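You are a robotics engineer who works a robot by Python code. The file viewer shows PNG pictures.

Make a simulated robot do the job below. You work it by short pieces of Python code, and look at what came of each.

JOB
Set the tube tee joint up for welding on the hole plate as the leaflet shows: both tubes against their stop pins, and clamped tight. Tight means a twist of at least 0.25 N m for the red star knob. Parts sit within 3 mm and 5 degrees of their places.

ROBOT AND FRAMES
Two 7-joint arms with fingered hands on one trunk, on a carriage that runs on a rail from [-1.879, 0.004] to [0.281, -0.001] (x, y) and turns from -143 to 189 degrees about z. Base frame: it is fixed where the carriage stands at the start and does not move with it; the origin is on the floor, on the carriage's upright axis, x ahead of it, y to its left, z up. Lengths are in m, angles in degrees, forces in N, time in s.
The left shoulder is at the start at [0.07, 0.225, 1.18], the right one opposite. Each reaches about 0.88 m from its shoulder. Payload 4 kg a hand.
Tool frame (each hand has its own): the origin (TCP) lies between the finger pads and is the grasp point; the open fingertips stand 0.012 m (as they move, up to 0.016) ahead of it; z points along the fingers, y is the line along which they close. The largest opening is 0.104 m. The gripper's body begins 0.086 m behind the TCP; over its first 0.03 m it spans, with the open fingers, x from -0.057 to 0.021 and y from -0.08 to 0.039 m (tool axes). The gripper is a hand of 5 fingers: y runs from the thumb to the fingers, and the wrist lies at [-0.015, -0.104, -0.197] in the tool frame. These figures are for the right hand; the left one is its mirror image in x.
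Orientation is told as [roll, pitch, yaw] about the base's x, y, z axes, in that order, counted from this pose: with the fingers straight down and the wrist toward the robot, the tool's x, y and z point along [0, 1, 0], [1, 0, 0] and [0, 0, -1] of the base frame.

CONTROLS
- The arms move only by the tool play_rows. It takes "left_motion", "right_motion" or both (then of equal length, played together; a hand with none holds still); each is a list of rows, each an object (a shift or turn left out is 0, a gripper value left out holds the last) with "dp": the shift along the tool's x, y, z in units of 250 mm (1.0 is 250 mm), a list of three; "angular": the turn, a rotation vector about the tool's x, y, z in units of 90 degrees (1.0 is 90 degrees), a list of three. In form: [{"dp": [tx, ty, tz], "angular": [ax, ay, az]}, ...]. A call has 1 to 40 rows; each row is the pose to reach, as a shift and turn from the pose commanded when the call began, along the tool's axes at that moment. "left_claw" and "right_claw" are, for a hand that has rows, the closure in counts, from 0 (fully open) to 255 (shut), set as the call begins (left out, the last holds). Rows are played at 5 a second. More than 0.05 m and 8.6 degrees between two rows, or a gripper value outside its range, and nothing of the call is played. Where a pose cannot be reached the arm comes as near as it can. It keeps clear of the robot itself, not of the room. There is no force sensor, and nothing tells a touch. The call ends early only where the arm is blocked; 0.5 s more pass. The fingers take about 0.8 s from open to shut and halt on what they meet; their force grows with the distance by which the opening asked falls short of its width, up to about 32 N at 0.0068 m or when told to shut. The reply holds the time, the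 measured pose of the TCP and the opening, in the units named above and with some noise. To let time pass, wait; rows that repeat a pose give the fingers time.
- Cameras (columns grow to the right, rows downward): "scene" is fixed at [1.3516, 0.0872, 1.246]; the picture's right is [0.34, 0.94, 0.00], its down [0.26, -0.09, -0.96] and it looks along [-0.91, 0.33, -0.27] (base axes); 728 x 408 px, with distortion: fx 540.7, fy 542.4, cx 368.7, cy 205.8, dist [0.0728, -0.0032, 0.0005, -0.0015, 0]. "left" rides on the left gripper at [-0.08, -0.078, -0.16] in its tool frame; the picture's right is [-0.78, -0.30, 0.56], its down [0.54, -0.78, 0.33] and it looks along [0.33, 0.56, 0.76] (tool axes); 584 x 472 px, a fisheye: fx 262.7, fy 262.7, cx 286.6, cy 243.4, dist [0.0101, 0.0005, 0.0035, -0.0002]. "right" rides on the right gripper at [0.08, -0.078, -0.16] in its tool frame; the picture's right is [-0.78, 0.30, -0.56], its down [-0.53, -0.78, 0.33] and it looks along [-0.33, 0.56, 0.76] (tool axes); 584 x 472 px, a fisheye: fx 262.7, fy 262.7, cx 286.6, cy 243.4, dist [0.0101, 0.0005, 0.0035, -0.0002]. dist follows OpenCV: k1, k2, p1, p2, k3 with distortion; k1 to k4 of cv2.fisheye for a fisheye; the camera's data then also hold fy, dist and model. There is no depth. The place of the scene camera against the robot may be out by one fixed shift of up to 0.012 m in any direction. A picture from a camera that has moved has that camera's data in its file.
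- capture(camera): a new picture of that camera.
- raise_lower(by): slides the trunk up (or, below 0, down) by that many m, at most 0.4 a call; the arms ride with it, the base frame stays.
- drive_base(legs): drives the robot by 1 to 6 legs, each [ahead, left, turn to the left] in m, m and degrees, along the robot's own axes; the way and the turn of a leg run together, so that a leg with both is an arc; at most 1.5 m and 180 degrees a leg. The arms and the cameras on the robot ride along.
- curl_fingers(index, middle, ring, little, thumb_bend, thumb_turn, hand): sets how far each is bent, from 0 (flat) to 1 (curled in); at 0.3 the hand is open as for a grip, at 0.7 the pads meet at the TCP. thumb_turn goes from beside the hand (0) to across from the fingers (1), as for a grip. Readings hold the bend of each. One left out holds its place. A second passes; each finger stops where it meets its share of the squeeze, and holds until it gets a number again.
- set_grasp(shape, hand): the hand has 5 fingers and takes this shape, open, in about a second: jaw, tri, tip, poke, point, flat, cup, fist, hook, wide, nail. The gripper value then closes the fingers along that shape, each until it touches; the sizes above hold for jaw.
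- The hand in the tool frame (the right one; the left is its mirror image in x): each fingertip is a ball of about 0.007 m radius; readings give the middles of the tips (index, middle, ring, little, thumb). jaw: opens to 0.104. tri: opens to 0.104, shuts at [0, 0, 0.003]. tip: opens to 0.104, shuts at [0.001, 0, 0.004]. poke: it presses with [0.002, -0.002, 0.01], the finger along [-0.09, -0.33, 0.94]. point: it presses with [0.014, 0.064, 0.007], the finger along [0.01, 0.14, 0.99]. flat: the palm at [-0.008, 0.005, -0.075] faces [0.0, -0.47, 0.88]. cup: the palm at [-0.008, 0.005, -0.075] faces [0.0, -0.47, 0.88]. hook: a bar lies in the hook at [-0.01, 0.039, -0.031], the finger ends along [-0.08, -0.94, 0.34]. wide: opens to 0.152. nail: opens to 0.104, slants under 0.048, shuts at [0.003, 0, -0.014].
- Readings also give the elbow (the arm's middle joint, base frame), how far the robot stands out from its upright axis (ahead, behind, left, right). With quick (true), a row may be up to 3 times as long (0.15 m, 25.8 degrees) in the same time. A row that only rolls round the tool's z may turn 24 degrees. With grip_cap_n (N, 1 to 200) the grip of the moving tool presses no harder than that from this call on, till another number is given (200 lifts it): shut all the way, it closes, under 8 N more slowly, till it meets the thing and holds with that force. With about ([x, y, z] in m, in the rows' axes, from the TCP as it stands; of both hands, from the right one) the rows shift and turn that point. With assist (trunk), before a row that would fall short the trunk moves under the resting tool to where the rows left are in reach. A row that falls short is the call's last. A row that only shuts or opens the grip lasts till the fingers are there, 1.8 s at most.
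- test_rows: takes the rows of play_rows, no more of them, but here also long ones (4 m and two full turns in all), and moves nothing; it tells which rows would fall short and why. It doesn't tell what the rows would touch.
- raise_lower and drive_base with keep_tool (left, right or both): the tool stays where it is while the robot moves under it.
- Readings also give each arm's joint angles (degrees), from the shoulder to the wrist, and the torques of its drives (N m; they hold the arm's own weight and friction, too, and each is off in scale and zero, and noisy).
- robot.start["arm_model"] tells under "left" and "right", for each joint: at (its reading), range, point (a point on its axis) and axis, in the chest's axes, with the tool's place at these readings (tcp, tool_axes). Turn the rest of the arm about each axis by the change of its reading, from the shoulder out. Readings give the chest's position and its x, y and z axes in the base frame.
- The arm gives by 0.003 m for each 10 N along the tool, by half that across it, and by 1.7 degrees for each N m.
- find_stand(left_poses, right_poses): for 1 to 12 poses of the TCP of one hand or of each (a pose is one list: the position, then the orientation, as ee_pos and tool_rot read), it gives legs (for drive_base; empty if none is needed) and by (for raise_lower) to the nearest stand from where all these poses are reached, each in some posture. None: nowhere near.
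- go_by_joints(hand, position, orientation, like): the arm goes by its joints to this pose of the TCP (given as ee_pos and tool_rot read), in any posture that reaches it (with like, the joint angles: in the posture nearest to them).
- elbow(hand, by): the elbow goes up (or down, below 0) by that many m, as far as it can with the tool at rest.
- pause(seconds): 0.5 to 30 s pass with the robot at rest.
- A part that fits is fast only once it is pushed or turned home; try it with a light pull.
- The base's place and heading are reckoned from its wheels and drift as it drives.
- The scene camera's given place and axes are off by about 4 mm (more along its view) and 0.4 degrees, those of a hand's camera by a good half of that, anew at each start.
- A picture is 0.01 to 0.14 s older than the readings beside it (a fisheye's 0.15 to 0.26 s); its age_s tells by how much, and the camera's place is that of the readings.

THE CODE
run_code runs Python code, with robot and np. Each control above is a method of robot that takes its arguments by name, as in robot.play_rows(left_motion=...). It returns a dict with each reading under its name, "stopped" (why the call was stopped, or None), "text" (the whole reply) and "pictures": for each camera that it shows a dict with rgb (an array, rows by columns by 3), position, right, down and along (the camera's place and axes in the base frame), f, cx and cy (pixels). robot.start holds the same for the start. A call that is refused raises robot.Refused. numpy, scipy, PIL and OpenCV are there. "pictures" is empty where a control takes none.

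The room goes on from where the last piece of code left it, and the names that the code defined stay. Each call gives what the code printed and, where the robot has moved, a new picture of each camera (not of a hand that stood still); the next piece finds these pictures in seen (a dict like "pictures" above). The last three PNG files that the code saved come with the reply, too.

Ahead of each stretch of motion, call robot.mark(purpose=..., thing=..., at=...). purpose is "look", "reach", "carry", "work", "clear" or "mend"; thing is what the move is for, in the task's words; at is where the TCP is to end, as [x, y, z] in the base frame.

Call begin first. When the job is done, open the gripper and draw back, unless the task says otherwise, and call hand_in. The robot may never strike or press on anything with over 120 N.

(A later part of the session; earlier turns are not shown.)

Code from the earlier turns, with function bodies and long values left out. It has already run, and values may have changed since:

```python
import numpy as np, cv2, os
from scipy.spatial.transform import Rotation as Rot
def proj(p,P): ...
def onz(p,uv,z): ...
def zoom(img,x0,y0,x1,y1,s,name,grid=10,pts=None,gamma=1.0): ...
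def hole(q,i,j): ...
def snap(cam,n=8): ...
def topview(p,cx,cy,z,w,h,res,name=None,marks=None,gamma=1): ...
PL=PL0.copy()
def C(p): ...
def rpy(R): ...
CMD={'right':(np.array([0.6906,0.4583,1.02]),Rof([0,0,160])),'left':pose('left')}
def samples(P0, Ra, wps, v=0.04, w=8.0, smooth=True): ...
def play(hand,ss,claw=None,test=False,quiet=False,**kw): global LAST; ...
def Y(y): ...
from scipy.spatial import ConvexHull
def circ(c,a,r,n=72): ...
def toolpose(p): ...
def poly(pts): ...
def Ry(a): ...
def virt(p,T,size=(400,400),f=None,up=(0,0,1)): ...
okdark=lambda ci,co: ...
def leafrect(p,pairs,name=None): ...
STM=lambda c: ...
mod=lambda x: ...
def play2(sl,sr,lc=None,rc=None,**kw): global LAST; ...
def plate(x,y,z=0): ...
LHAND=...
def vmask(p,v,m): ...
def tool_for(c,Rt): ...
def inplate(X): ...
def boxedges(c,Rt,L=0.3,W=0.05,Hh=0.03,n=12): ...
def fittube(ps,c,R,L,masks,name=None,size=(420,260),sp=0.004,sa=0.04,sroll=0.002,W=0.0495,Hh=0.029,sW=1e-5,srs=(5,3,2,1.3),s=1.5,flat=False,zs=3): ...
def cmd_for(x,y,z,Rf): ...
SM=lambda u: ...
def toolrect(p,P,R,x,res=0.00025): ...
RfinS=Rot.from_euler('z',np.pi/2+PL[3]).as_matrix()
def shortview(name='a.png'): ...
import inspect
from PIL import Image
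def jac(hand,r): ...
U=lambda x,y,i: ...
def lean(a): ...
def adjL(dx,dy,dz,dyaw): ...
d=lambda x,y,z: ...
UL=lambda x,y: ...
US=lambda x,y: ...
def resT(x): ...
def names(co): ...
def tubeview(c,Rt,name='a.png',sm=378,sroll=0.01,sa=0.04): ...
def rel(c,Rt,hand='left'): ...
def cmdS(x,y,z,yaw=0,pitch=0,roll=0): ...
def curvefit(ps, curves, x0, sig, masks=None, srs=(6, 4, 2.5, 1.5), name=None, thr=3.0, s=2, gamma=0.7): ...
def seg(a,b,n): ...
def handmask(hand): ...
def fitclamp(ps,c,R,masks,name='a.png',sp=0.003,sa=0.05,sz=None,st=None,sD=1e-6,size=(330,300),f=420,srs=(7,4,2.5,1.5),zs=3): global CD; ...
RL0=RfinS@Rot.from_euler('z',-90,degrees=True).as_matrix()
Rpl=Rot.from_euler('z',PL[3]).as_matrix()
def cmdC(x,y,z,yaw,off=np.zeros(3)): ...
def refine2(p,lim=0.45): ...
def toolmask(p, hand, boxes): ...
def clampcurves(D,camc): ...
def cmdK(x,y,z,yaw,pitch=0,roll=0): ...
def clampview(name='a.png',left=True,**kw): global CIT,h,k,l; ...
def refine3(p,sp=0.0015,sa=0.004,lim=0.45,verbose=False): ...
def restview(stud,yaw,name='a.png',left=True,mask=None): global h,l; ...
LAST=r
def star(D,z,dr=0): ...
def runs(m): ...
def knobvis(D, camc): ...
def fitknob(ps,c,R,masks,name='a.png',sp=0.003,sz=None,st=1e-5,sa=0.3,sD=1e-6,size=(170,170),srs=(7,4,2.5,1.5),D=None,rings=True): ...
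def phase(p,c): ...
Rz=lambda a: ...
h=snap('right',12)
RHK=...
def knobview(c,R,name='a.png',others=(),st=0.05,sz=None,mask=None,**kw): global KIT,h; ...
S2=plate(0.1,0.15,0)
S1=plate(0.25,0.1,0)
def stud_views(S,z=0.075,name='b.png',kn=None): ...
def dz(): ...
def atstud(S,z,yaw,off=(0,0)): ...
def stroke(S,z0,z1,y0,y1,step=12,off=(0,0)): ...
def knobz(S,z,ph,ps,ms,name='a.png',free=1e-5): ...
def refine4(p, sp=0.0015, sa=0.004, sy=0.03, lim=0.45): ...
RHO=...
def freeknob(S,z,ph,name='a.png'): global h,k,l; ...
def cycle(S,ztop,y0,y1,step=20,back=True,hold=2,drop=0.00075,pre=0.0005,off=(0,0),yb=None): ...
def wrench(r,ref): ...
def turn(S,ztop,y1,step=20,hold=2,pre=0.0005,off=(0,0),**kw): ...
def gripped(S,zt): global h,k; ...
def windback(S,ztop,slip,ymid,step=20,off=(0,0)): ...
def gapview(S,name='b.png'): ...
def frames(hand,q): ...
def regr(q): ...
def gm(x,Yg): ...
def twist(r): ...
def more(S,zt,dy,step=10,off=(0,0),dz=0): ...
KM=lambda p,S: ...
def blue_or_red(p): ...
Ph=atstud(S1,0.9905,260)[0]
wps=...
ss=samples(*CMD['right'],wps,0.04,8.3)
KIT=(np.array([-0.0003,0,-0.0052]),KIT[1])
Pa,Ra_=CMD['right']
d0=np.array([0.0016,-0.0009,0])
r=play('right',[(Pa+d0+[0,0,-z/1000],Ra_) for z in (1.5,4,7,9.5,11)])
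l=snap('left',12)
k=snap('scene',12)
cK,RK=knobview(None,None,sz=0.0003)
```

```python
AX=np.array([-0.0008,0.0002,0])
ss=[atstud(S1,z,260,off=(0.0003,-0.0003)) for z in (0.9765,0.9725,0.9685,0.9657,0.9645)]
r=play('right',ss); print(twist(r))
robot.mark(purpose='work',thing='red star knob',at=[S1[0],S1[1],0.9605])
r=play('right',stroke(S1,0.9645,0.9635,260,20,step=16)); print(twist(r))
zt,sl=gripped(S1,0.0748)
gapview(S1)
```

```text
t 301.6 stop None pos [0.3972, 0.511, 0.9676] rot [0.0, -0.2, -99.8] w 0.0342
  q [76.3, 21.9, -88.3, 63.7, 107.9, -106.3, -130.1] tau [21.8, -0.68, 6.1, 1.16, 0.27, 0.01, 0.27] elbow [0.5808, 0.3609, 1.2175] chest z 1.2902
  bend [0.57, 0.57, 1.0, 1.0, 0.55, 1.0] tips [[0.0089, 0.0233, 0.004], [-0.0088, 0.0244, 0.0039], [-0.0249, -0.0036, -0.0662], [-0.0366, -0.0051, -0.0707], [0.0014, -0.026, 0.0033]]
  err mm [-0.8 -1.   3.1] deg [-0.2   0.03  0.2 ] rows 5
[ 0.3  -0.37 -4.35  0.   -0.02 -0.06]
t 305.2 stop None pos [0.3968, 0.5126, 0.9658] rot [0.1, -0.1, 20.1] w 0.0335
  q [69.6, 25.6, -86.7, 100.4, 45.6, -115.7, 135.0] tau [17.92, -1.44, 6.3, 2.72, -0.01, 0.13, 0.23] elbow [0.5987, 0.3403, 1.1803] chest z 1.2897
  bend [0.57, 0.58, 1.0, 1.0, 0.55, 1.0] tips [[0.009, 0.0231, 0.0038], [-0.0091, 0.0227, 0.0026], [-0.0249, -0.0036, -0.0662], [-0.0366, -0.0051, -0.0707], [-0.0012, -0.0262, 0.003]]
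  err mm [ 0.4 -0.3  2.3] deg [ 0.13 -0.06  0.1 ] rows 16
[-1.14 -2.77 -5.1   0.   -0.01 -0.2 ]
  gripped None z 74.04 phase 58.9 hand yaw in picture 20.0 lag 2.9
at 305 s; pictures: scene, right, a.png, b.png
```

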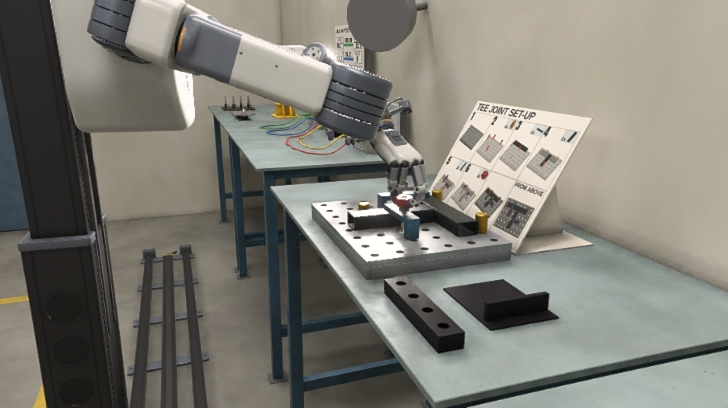

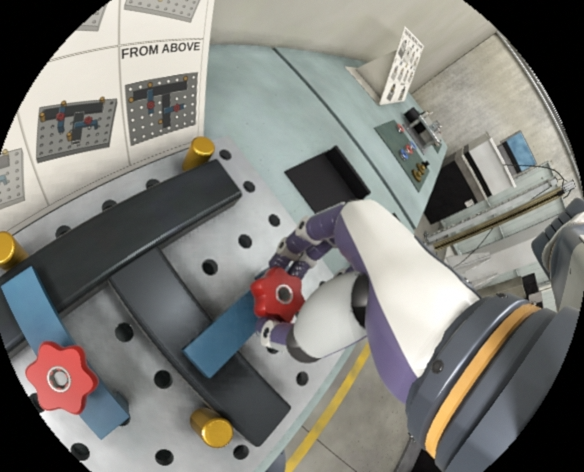

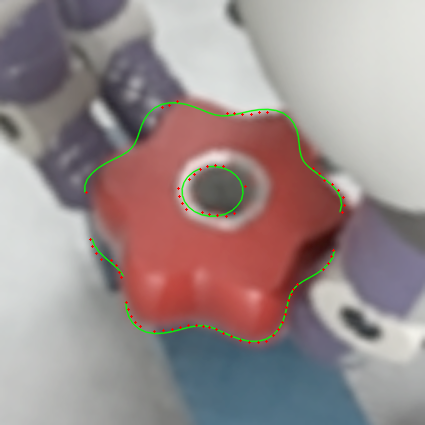

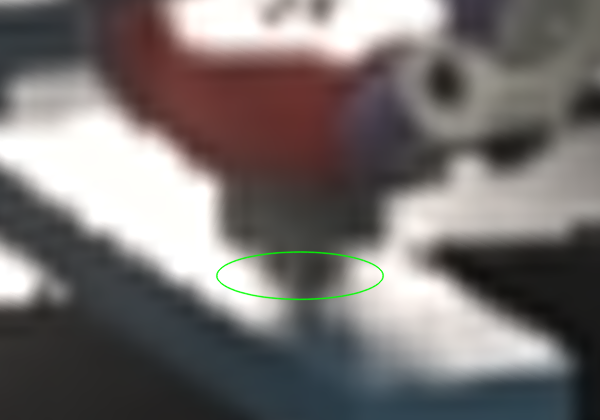

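```python
def gripped(S,zt):
    global h,k
    h=snap('right',8); k=snap('scene',8); o=refine4(h); Pt,Rt=toolpose(h); yw=rpy(Rt)[2]
    c0_=Pt+Rt@np.array([-0.0003,-0.0002,-0.005])
    c,R,_=fitknob([C(h)],c0_,Rz(phase(C(h),c0_)),[RHK],'a.png',sp=0.002,sz=0.0005); ph=np.degrees(np.arctan2(R[1,0],R[0,0]))
    slip=(ph-yw+54)%60-30; print('  gripped',o,'at',inplate(c).round(1),'phase',round(ph%60,1),'hand yaw in picture',round(yw,1),'lag',round(slip,1),'wrench',twist(LAST))
    return zt,slip
zt,sl=gripped(S1,0.0748)
AX=np.array([-0.0003,-0.0002,0])
TOT=240
for i in range(2):
    windback(S1,zt,sl+2,258); y0=rpy(CMD['right'][1])[2]%360
    zt,s2=turn(S1,zt,30); TOT+=y0-30; print('total',TOT)
    if abs(s2)>9 or LAST['stopped']: sl=s2; break
    sl=s2
gapview(S1)
```

```text
gripped None at [249.2  98.7  74.8] phase 52.5 hand yaw in picture 20.0 lag -3.5 wrench [-1.14 -2.77 -5.1   0.   -0.01 -0.2 ]
Traceback (most recent call last):
  File "code163", line 12, in <module>
    windback(S1,zt,sl+2,258); y0=rpy(CMD['right'][1])[2]%360
    ~~~~~~~~^^^^^^^^^^^^^^^^
  File "code150", line 14, in windback
    r=play('right',[(Pa,Ra_)]+stroke(S,z,z,y1,y0,step,off),claw=125,quiet=True); print('  back t',r['t'],'yaw',round(y0,1),r['right_ee_pos'])
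  File "code17", line 69, in play
    r=robot.play_rows(**a,**kw); LAST=r; CMD[hand]=ss[-1]
Refused: row 2 steps farther than a row can; nothing moved
at 305 s; pictures: scene, a.png
```

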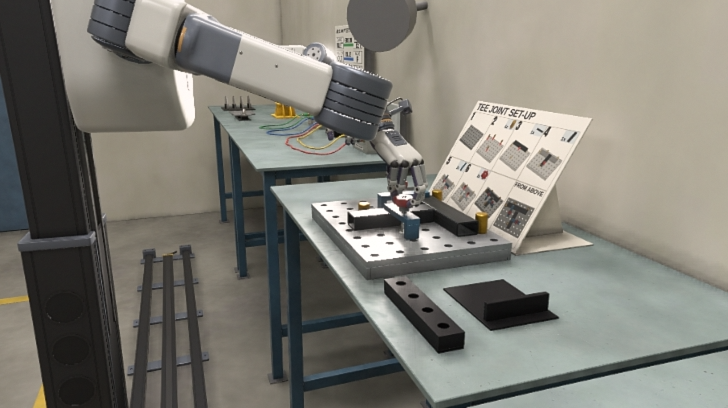

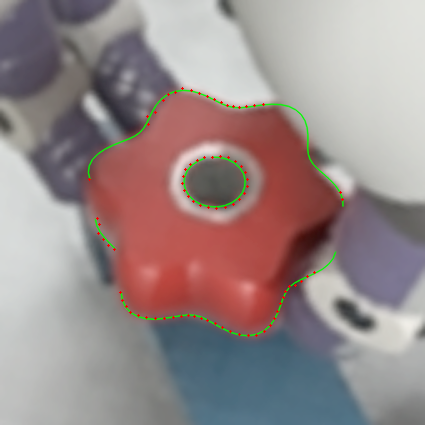

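```python
stroke0=stroke
def stroke(S,z0,z1,y0,y1,step=12,off=(0,0)):
    ss=stroke0(S,z0,z1,y0,y1,step,off); d=CMD['right'][0]-atstud(S,z0,y0,off)[0]
    return [(P+d*max(0,1-(i+1)/4),R) for i,(P,R) in enumerate(ss)]
for i in range(2):
    windback(S1,zt,sl+2,258); y0=rpy(CMD['right'][1])[2]%360
    zt,sl=turn(S1,zt,30); TOT+=y0-30; print('total',TOT)
    if abs(sl)>9 or LAST['stopped']: break
gapview(S1)
```

```text
err mm [-0.3 -0.5 -0.4] deg [-0.07  0.12 -0.13] rows 14
  back t 309.4 yaw 256.5 [0.3968, 0.5115, 0.9657]
  err mm [-0.4 -0.6 -0.3] deg [0.52 0.3  0.3 ] rows 15
  turned t 313.9 [0.3965, 0.512, 0.9643] [0.6, 0.0, 30.3] 0.0336 tau [20.98, -1.33, 7.92, 1.29, -1.01, 0.08, 0.35] tips [[8.9, 24.3, 3.7], [-8.5, 23.8, 2.9], [0.8, -25.5, 2.6]]
  gripped (4, array([ 0.8,  0.3, -1.6, -0.9,  0.2,  1.2]), np.float64(2.53), np.float64(0.08)) at [250.4  99.9  73.6] phase 8.6 hand yaw in picture 32.8 lag -0.2 wrench [-0.4   0.65 -1.07 -0.   -0.01 -0.14]
total 466.5323268387019
  err mm [-0.6 -0.7 -0. ] deg [-0.1   0.5  -0.06] rows 14
  back t 318.2 yaw 269.8 [0.3966, 0.5113, 0.9651]
  err mm [-0.   0.9  0.2] deg [0.26 0.15 0.  ] rows 15
  turned t 323.1 [0.3969, 0.5135, 0.9638] [0.3, 0.0, 30.0] 0.0337 tau [19.35, -0.71, 7.78, 0.97, -0.18, -0.02, 0.17] tips [[8.3, 24.3, 3.3], [-10.4, 24.1, 4.2], [1.1, -25.5, 3.2]]
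  gripped (4, array([ 0.8,  0.8, -0.8,  1.9, -0. ,  1. ]), np.float64(0.54), np.float64(0.06)) at [250.4 100.   72.3] phase 6.4 hand yaw in picture 30.4 lag -0.0 wrench [ 0.07 -2.   -2.65 -0.03  0.   -0.09]
total 706.2950673554401
at 323 s; pictures: scene, right, a.png, b.png
```

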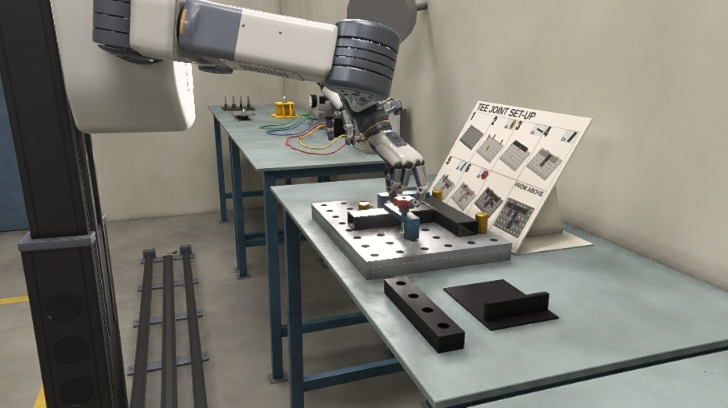

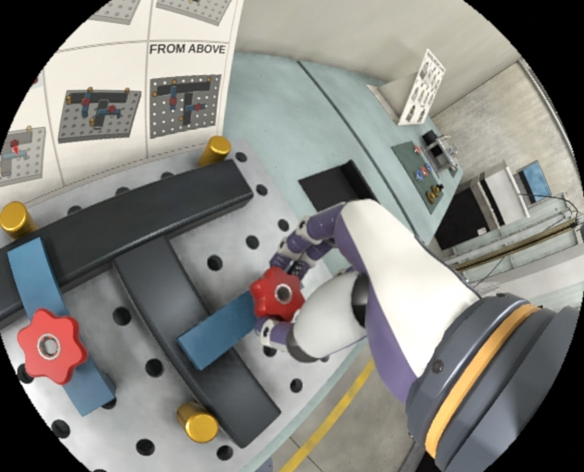

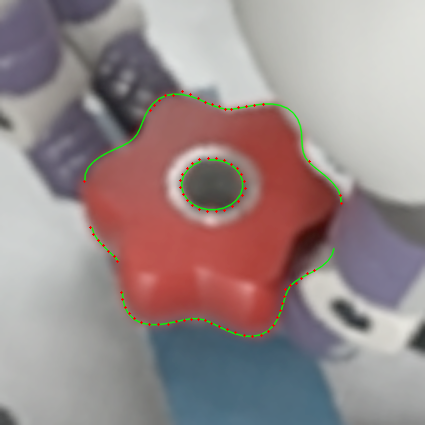

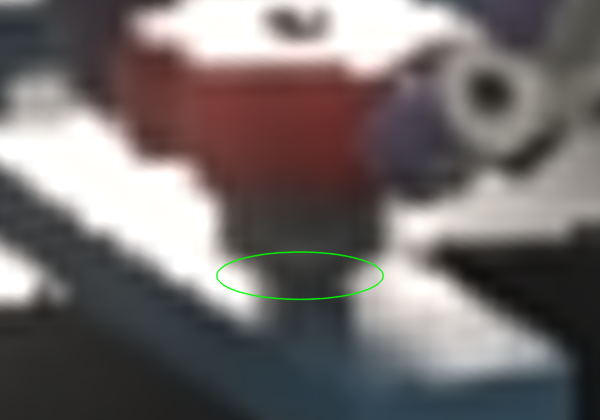

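```python
def clamp_under(S,yaw,name='b.png'):
    global l
    l=snap('left',12); refine3(l); kk=snap('scene',12); ps=[C(l),C(kk)]; ms=[]
    for p in ps:
        ms.append((lambda m,m2:(lambda u:m(u) or m2(u)))(KM(p,S),toolmask(p,'right',[((-17,-45,-60),(17,45,11))])))
    if 'd' in h: ps.append(C(h)); ms.append((lambda m:(lambda u:RHO(u) or m(u)))(KM(C(h),S)))
    c,R,_=fitclamp(ps,S+[0,0,0.0418],Rpl@Rz(yaw),ms,name,size=(260,260),srs=(5,3,2,1.5),f=330,sz=0.0003,st=0.003,sp=0.0015)
    print('clamp',inplate(c),Rot.from_matrix(Rpl.T@R).as_euler('xyz',degrees=True)); return c,R
for i in range(2):
    windback(S1,zt,sl+2,258); y0=rpy(CMD['right'][1])[2]%360
    zt,sl=turn(S1,zt,30); TOT+=y0-30; print('total',TOT)
    if abs(sl)>9 or LAST['stopped']: break
gapview(S1,'c.png'); clamp_under(S1,180)
```

```text
err mm [-0.2  1.3 -0.8] deg [-0.1   0.4   0.04] rows 14
  back t 327.4 yaw 270.0 [0.397, 0.5133, 0.9633]
  err mm [-0.3 -0.6 -0. ] deg [0.26 0.15 0.2 ] rows 15
  turned t 332.2 [0.3966, 0.512, 0.9626] [0.3, 0.0, 30.2] 0.0336 tau [21.74, -1.17, 8.85, 1.37, -0.78, -0.12, 0.31] tips [[9.3, 24.2, 4.3], [-9.1, 23.1, 3.3], [0.5, -26.4, 3.1]]
  gripped (4, array([-0.1,  0.6, -1.4,  2.3,  2.2,  0.5]), np.float64(0.22), np.float64(0.07)) at [250.7 100.   71. ] phase 7.0 hand yaw in picture 30.4 lag 0.6 wrench [-0.53 -0.85  1.29 -0.02 -0.   -0.15]
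total 946.2500520729927
  err mm [0.5 0.4 1.6] deg [-0.2   0.3   0.01] rows 15
  back t 336.6 yaw 270.6 [0.3977, 0.5124, 0.9647]
  err mm [0.6 0.2 1.8] deg [0.45 0.03 0.3 ] rows 16
  turned t 341.5 [0.3975, 0.5128, 0.9634] [0.4, -0.2, 30.3] 0.033 tau [19.53, -0.93, 7.62, 1.14, -0.48, -0.12, 0.32] tips [[8.7, 22.6, 3.9], [-9.2, 23.5, 3.7], [0.1, -26.7, 2.8]]
  gripped (4, array([ 0. ,  0.4, -1.3,  2.2,  2.5,  0.7]), np.float64(1.39), np.float64(0.1)) at [250.6 100.   70. ] phase 9.2 hand yaw in picture 31.5 lag 1.7 wrench [ 0.05 -1.3  -2.06 -0.01 -0.01 -0.21]
total 1186.8405771140785
clamp [249.7662 100.6032  41.7413] [  -0.0557    0.0618 -178.9431]
at 342 s; pictures: scene, a.png, c.png, b.png
```

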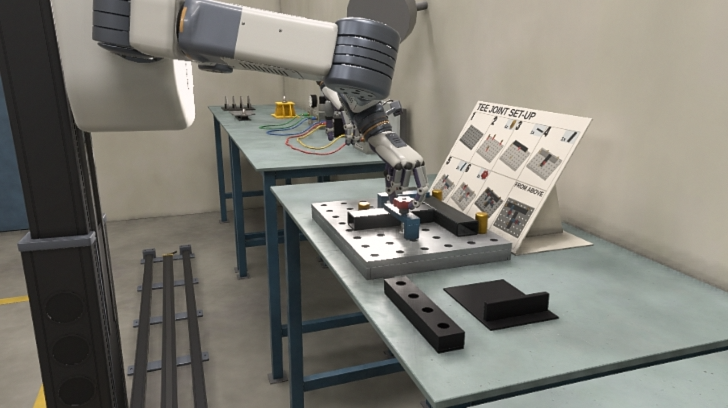

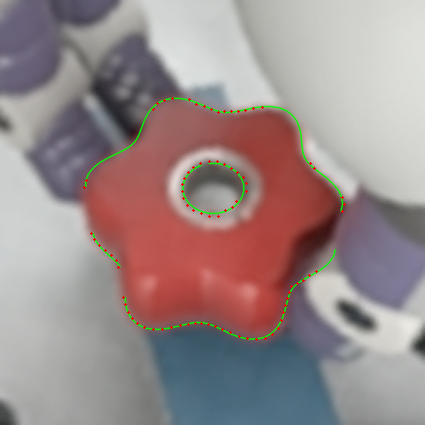

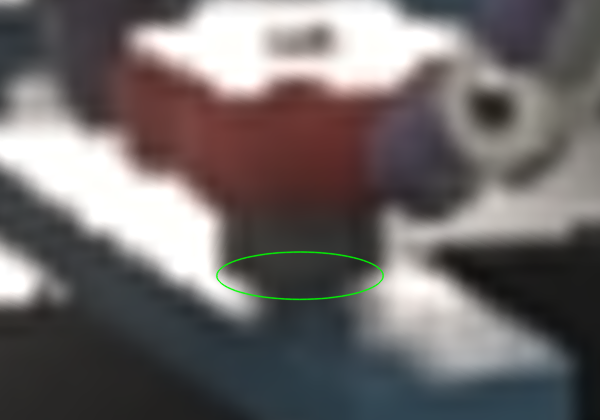

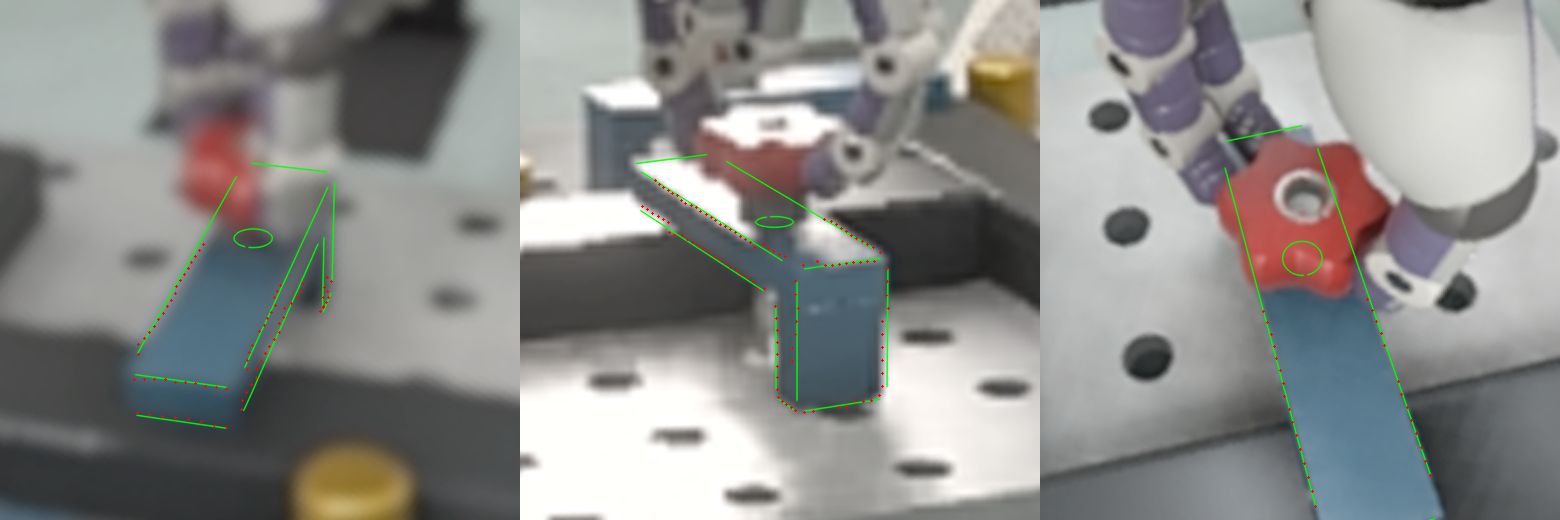

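```python
windback(S1,zt,sl+1,258); y0=rpy(CMD['right'][1])[2]%360
zt,sl=turn(S1,zt,90); TOT+=y0-90; print('total',TOT); tw=twist(LAST)[5]
if tw>-0.33 and sl<7 and not LAST['stopped']:
    zt,sl,tw=more(S1,zt,58,step=15); TOT+=58
gapview(S1,'c.png'); clamp_under(S1,180)
```

```text
err mm [0.1 0.8 1. ] deg [-0.    0.1  -0.05] rows 15
  back t 346.1 yaw 270.7 [0.3973, 0.5128, 0.9631]
  err mm [-0.7  0.3 -0.3] deg [0.2 0.2 0. ] rows 13
  turned t 350.3 [0.3959, 0.5127, 0.9606] [0.2, -0.2, 90.0] 0.0329 tau [17.08, -0.52, 8.08, 1.62, -0.37, 0.26, 0.22] tips [[9.7, 23.1, 3.9], [-9.9, 23.6, 2.8], [-1.0, -26.0, 3.1]]
  gripped (13, array([ 1.7,  0.7, -1.2, -2.7, -0.2, -0.2]), np.float64(1.11), np.float64(0.12)) at [250.1 100.4  70. ] phase 8.6 hand yaw in picture 91.2 lag 1.4 wrench [-0.06 -0.67 -2.7  -0.02 -0.01 -0.05]
total 1367.493423961662
  err mm [ 0.6 -0.5  1.8] deg [0.31 0.07 0.1 ] rows 5
  t 351.8 yaw 32.1 w 0.0332 wrench [ 1.09 -1.74 -3.09 -0.02 -0.01 -0.02] tau7 0.12 tips [[8.8, 24.1, 3.7], [-9.9, 23.6, 2.8], [0.1, -26.2, 3.4]]
  gripped (4, array([ 0.7,  0.8, -1.3, -1. , -1.3,  0.9]), np.float64(0.67), np.float64(0.13)) at [251.   99.9  68.9] phase 9.2 hand yaw in picture 32.9 lag 0.3 wrench [ 1.09 -1.74 -3.09 -0.02 -0.01 -0.02]
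clamp [249.491  100.7072  41.6443] [  -0.0242    0.0373 -178.7438]
at 352 s; pictures: scene, a.png, c.png, b.png
```

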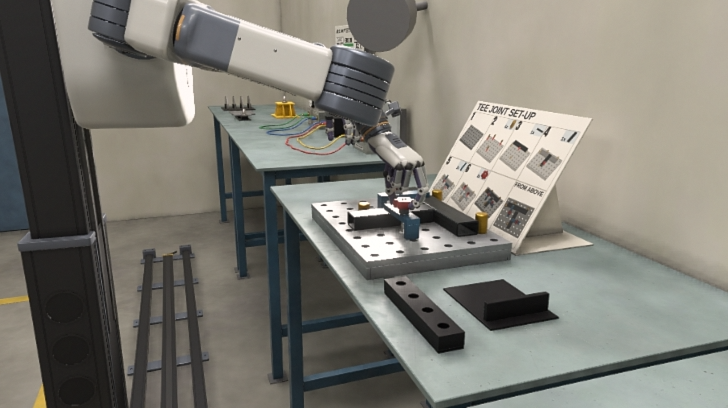

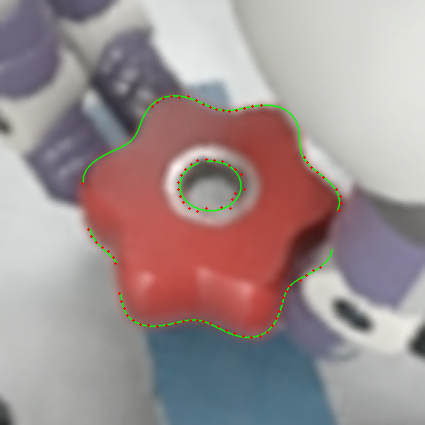

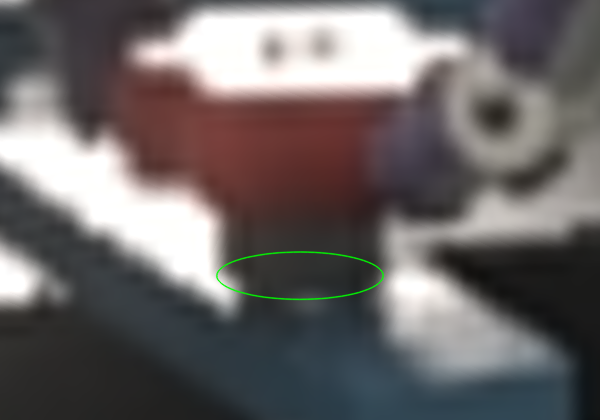

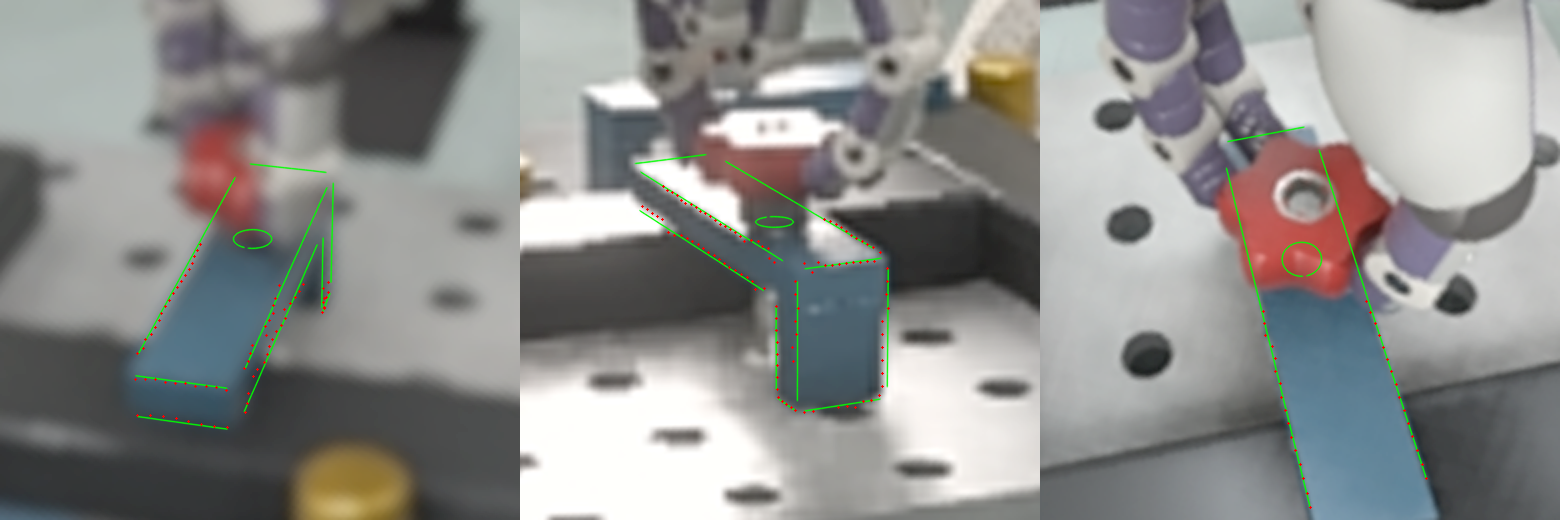

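```python
windback(S1,zt,sl+1,215); y0=rpy(CMD['right'][1])[2]%360
zt,sl=turn(S1,zt,y0-70,step=14,grip_cap_n=200); tw=twist(LAST)[5]; TOT+=70
for i in range(3):
    ye=(LAST['right_tool_rot'][2]-rpy(CMD['right'][1])[2]+180)%360-180
    if tw<-0.5 or ye>0.9 or LAST['stopped']: break
    zt,sl,tw=more(S1,zt,30,step=10); TOT+=30
print(TOT); gapview(S1,'c.png'); clamp_under(S1,180)
```

```text
err mm [-0.9 -1.2  0.9] deg [-0.27  0.07 -0.02] rows 11
  back t 355.4 yaw 211.3 [0.396, 0.5107, 0.962]
  err mm [-1.  -0.3  0.2] deg [0.06 0.08 0.18] rows 8
  turned t 358.6 [0.3955, 0.5118, 0.9605] [0.0, -0.1, 141.5] 0.0283 tau [19.55, 1.2, 9.27, -0.04, -0.17, 0.67, 0.35] tips [[9.1, 20.6, 4.0], [-8.1, 23.6, 2.9], [-2.9, -26.2, 3.2]]
  gripped (17, array([-0.4,  1.2, -1. , -1.5, -2.8,  0.6]), np.float64(1.13), np.float64(0.13)) at [249.6  99.9  69.6] phase 5.8 hand yaw in picture 142.6 lag 7.1 wrench [ 2.09  0.91  1.75  0.   -0.   -0.24]
  err mm [-1.8 -0.   0.9] deg [-0.04  0.09  0.68] rows 4
  t 359.9 yaw 112.0 w 0.0277 wrench [ 1.14  0.78 -3.43 -0.03  0.   -0.39] tau7 0.46 tips [[10.5, 20.8, 3.7], [-8.9, 23.0, 3.9], [-2.9, -26.2, 3.2]]
  gripped (15, array([ 0.1,  1.4, -0.9, -1.1,  2. ,  0.5]), np.float64(0.5), np.float64(0.09)) at [249.7 100.5  69.2] phase 37.1 hand yaw in picture 112.5 lag 8.7 wrench [ 1.14  0.78 -3.43 -0.03  0.   -0.39]
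  err mm [-1.9  0.3  1. ] deg [0.31 0.06 1.38] rows 4
  t 361.0 yaw 82.7 w 0.0277 wrench [ 1.27 -0.5  -4.4  -0.01  0.01 -0.71] tau7 0.7 tips [[10.5, 20.8, 3.7], [-7.1, 24.6, 4.4], [-2.4, -26.4, 2.6]]
  gripped (12, array([-0.9,  0.6, -0.9, -2.4, -2.8,  1. ]), np.float64(0.66), np.float64(0.1)) at [250.2 100.6  69.1] phase 11.5 hand yaw in picture 83.3 lag 12.2 wrench [ 1.27 -0.5  -4.4  -0.01  0.01 -0.71]
1555.493423961662
clamp [249.4145 100.7004  41.5839] [  -0.0695    0.0197 -179.3257]
at 361 s; pictures: scene, right, a.png, c.png, b.png
```

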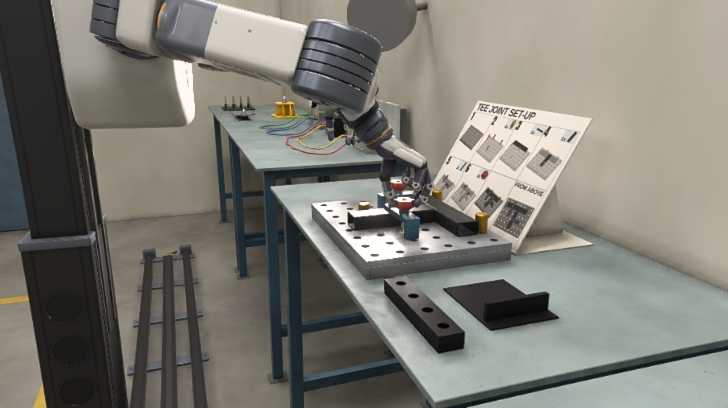

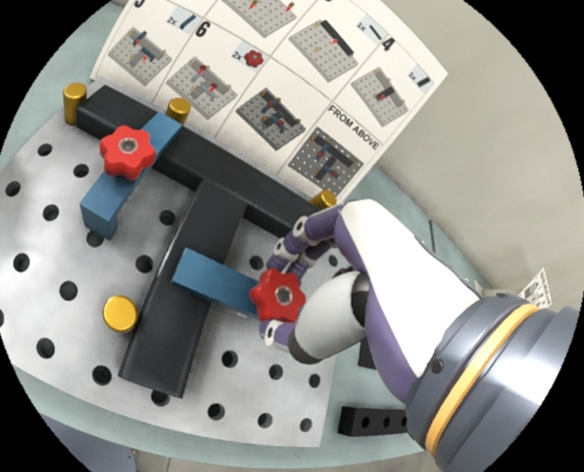

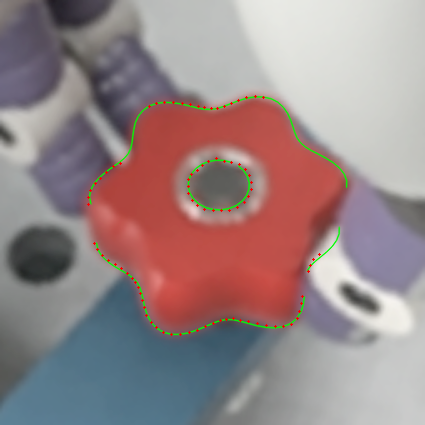

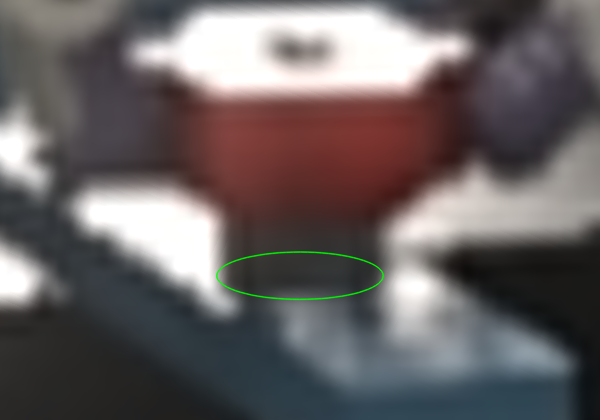

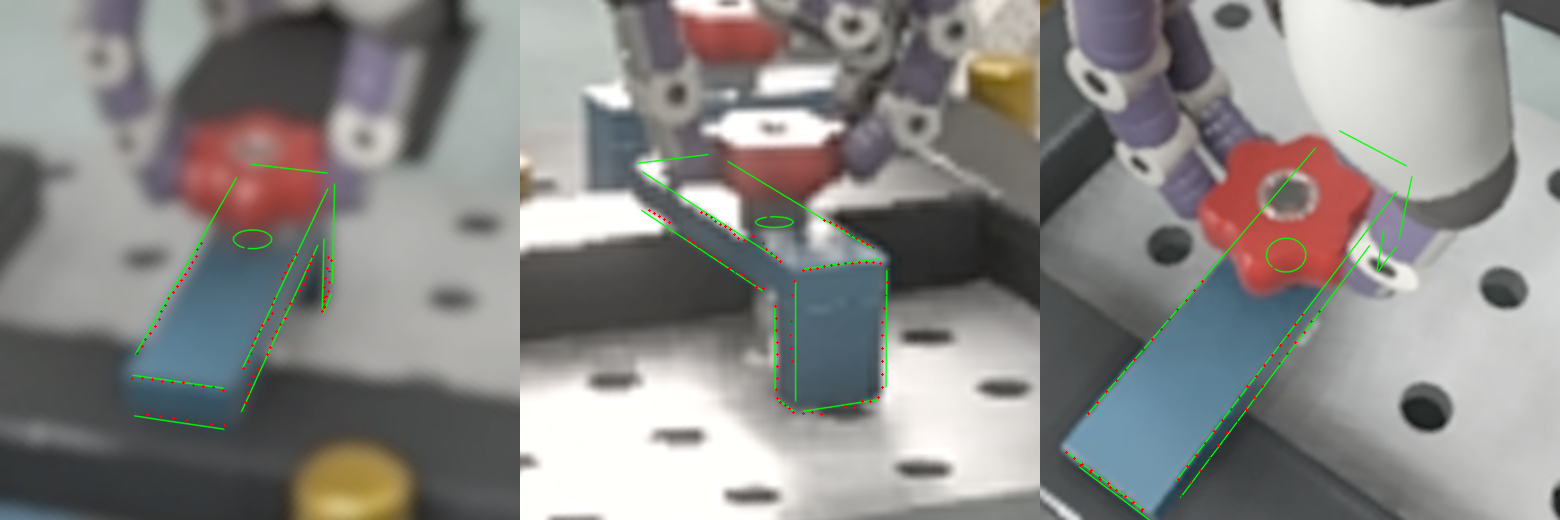

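```python
Pend=np.array([0.50,0.43,1.06])
robot.mark(purpose='clear',thing='red star knob',at=Pend.tolist())
Pa,Ra_=CMD['right']
r=play('right',[(Pa,Ra_)],claw=70)
a=freeknob(S1,0.070,11); print(r['right_width'])
```

```text
t 362.4 stop None pos [0.396, 0.5131, 0.9614] rot [0.1, -0.4, 81.2] w 0.0746
  q [75.5, 43.1, -98.7, 116.0, 33.8, -74.6, 89.5] tau [18.45, 1.51, 8.2, 2.46, -0.78, 0.2, 0.21] elbow [0.6852, 0.2882, 1.2295] chest z 1.2955
  bend [0.41, 0.41, 0.95, 0.96, 0.42, 0.99] tips [[0.0089, 0.0436, 0.0038], [-0.0084, 0.0456, 0.0033], [-0.0255, -0.0067, -0.056], [-0.0358, -0.0092, -0.0615], [0.0003, -0.0466, 0.0032]]
  err mm [-0.6  0.6  1.3] deg [ 0.41  0.04 -0.12] rows 1
(9, array([ 0.1,  0.9, -0.1,  0. ,  0.8,  0.6]), np.float64(0.06), np.float64(0.1))
on axis (array([250.  , 100.  ,  69.86]), np.float64(12.7)) free (array([250.37, 100.71,  68.68]), np.float64(12.8)) tool z 0.9594
0.0746
at 362 s; pictures: scene, right, a.png
```

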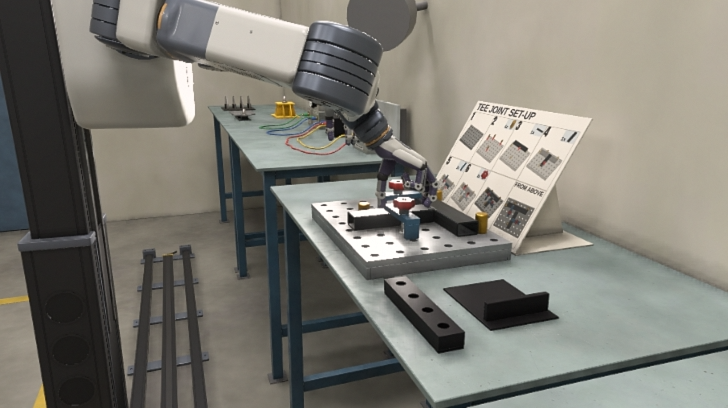

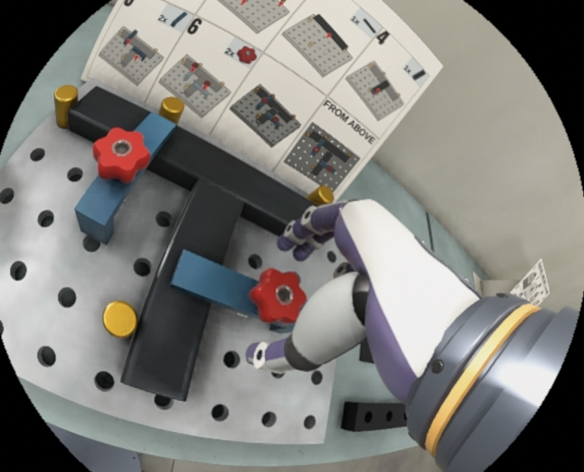

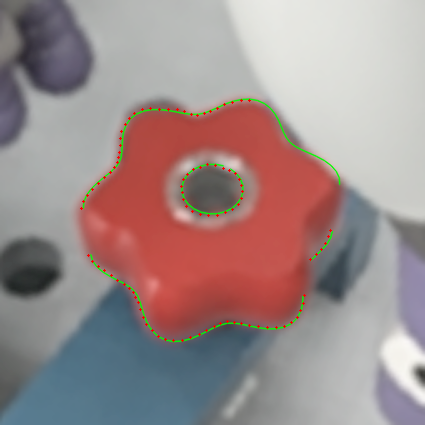

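```python
hN=h
Pa,Ra_=CMD['right']
wps=[(Pa+[0,0,0.025],Ra_,0.015),(Pa+[0.01,-0.008,0.06],Y(85),0.03),(Pend,Y(95),0.035)]
ss=samples(*CMD['right'],wps,0.04,8)
t=play('right',ss,test=True)
r=play('right',ss,claw=0)
h=snap('right',20); print(refine4(h)); l=snap('left',20); print(refine3(l)); k=snap('scene',20)
mk=[plate(x,y) for x,y in ((0.012,0.188),(0.012,0.238),(0.312,0.188),(0.312,0.238),(0.162,0.008),(0.212,0.008),(0.162,0.188),(0.212,0.188))]
topview(C(h),*plate(0.175,0.125)[:2],PL[2]+0.0295,0.44,0.34,0.0004,'a.png',marks=mk,gamma=0.7)
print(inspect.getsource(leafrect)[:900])
```

```text
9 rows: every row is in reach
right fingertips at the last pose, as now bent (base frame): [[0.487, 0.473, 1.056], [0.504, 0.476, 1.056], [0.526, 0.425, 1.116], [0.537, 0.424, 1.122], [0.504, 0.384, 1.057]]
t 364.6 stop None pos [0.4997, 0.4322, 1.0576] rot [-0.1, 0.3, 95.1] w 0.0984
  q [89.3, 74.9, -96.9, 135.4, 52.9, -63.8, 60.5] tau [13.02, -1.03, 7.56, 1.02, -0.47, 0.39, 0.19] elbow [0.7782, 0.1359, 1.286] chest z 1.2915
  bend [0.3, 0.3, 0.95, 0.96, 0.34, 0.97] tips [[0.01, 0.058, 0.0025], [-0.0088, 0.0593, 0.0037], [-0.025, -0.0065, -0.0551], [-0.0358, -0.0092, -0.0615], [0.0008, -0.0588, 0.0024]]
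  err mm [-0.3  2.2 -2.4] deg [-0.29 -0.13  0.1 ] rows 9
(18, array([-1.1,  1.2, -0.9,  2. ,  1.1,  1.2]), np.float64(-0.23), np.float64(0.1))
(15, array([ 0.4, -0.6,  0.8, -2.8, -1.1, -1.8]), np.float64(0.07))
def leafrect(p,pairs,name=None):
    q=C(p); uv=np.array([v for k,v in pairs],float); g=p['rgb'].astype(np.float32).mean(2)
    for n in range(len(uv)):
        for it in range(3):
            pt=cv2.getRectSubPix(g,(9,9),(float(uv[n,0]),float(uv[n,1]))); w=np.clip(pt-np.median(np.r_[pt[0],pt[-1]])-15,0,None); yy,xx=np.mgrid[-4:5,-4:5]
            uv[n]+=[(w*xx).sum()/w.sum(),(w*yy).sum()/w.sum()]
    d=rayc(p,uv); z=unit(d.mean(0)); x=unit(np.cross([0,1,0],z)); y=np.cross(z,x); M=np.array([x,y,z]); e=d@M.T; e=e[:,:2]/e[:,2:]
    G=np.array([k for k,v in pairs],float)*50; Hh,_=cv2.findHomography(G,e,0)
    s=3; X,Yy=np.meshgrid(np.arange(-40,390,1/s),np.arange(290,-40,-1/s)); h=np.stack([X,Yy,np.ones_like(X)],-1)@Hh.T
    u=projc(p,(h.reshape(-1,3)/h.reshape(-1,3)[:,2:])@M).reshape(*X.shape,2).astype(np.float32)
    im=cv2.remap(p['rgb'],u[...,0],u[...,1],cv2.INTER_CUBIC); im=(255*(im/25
at 365 s; pictures: scene, right, a.png
```

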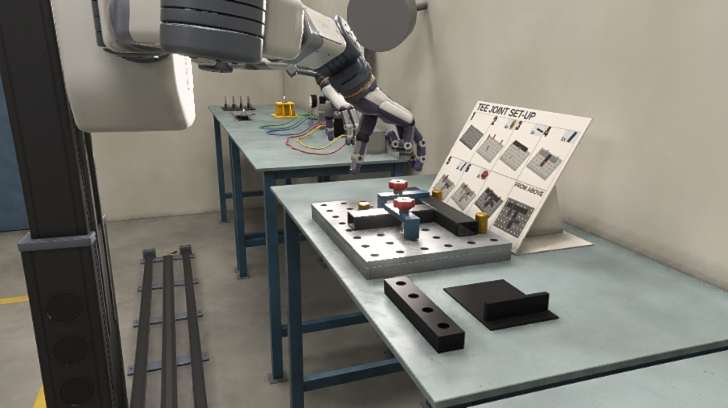

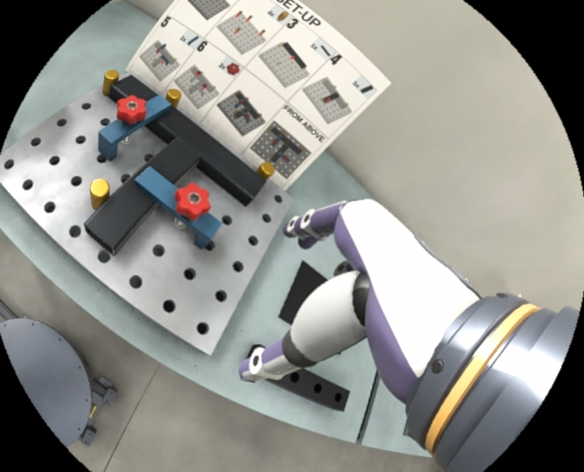

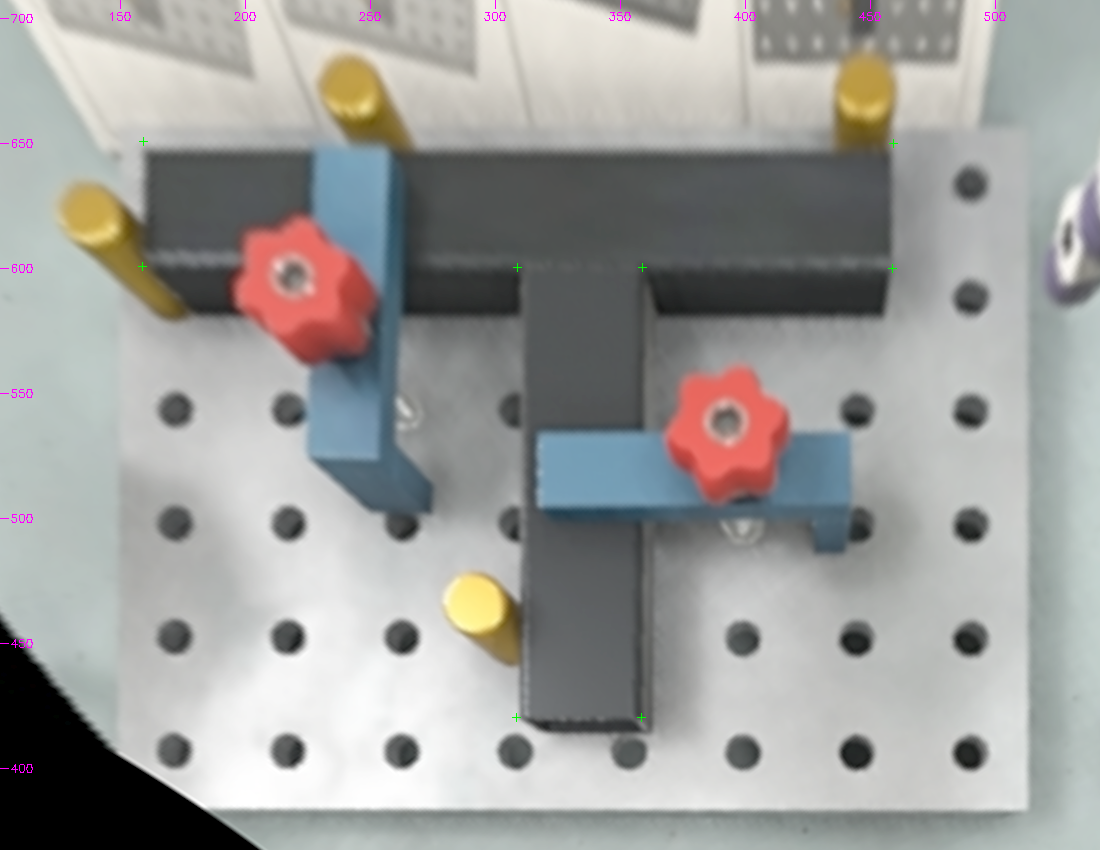

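```python
ps=[C(hN),C(h),C(l),C(k)]
def boxmask(p,pts):
    uv=proj(p,pts); return poly(uv[ConvexHull(uv).vertices])
def others(p):
    ms=[KM(p,S1),KM(p,S2)]
    for S,yw in ((S1,180),(S2,90)):
        R_=Rpl@Rz(yw); ms.append(boxmask(p,np.array([S+R_@np.array([x,y,z]) for x in(-0.049,0.079) for y in(-0.018,0.018) for z in(0.027,0.045)])))
        ms.append(boxmask(p,np.array([S+R_@np.array([x,y,z]) for x in(-0.049,-0.027) for y in(-0.018,0.018) for z in(0,0.045)])))
    for ij in ((0,4),(2,5),(6,5),(3,1)): ms.append(boxmask(p,np.vstack([circ(hole(PL,*ij)+[0,0,z],[0,0,1],0.015) for z in(0,0.042)])))
    if p['cam']=='right': ms.append(RHO)
    if p['cam']=='left': ms.append(LHAND)
    return lambda u:any(m(u) for m in ms)
use=[ps[0],ps[1]]
c,R=fittube(use,plate(0.162,0.213,0.0147),RL0,0.30,[others(p) for p in use],None,size=(700,400),W=0.0491,Hh=0.0277,srs=(4,3,2),flat=True)
print('long tube',inplate(c),Rot.from_matrix(Rpl.T@R).as_euler('xyz',degrees=True))
c,R=fittube(use,plate(0.187,0.098,0.0147),RfinS,0.18,[others(p) for p in use],None,size=(500,400),W=0.0491,Hh=0.0277,srs=(4,3,2),flat=True)
print('short tube',inplate(c),Rot.from_matrix(RfinS.T@R).as_euler('xyz',degrees=True))
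for S,yw in ((S2,89),(S1,180.5)):
    ms=[(lambda m,p:(lambda u:m(u) or (p['cam']=='right' and RHO(u))))(KM(p,S),p) for p in ps]
    c,R,_=fitclamp(ps,S+[0,0,0.0418],Rpl@Rz(yw),ms,None,size=(260,260),srs=(4,3,2,1.5),f=330,sz=0.001,st=0.01,sp=0.002)
    print('clamp',inplate(c),Rot.from_matrix(Rpl.T@R).as_euler('xyz',degrees=True))
    c,R,_=fitknob(ps[1:3],S+[0,0,0.07],Rz(phase(ps[1],S+[0,0,0.07])),[None,None],None,sp=0.001,sz=0.003); print(' knob',inplate(c),np.degrees(np.arctan2(R[1,0],R[0,0]))%60)
ims=[]
for ij in ((0,4),(2,5),(6,5),(3,1)):
    row=[]
    for p in (ps[1],ps[3] if ij!=(0,4) else ps[0]):
        H_=hole(PL,*ij); T=H_+[0,0,0.02]; v_=virt(p,T,(250,280),f=np.linalg.norm(p['position']-T)/0.00028); im=v_['rgb'].copy()
        for z in (0,0.04): cv2.polylines(im,[np.round(proj(v_,circ(H_+[0,0,z],[0,0,1],0.012))*8).astype(np.int32)],True,(0,255,0),1,cv2.LINE_AA,3)
        row.append(im)
    ims.append(np.vstack(row))
Image.fromarray(np.hstack(ims)).save('a.png')
s0=robot.start['pictures']['scene']['rgb'].astype(float); s1=k['rgb'].astype(float)
zoom(np.dstack([s0.mean(2),s1.mean(2),s1.mean(2)]).astype(np.uint8),280,90,620,370,3,'b.png',grid=40)
T=onz(C(hN),np.array([322,158]),0.92); T=np.array(T).ravel()
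v_=virt(C(hN),T,(640,560),f=1500); Image.fromarray(v_['rgb']).save('c.png')
```

```text
long tube [161.432  213.5693  14.7015] [0.     0.     0.0687]
short tube [187.1582  97.5654  14.7   ] [-0.      0.     -0.2359]
clamp [100.6163 149.2272  41.76  ] [ 0.1807 -0.251  88.1376]
 knob [100.1695 149.9685  70.723 ] 17.77676065017029
clamp [249.7132 100.6691  41.6261] [  -0.8644   -0.0235 -179.3879]
 knob [250.0239  99.2167  71.4793] 11.438301113664208
at 365 s; pictures: a.png, b.png, c.png
```

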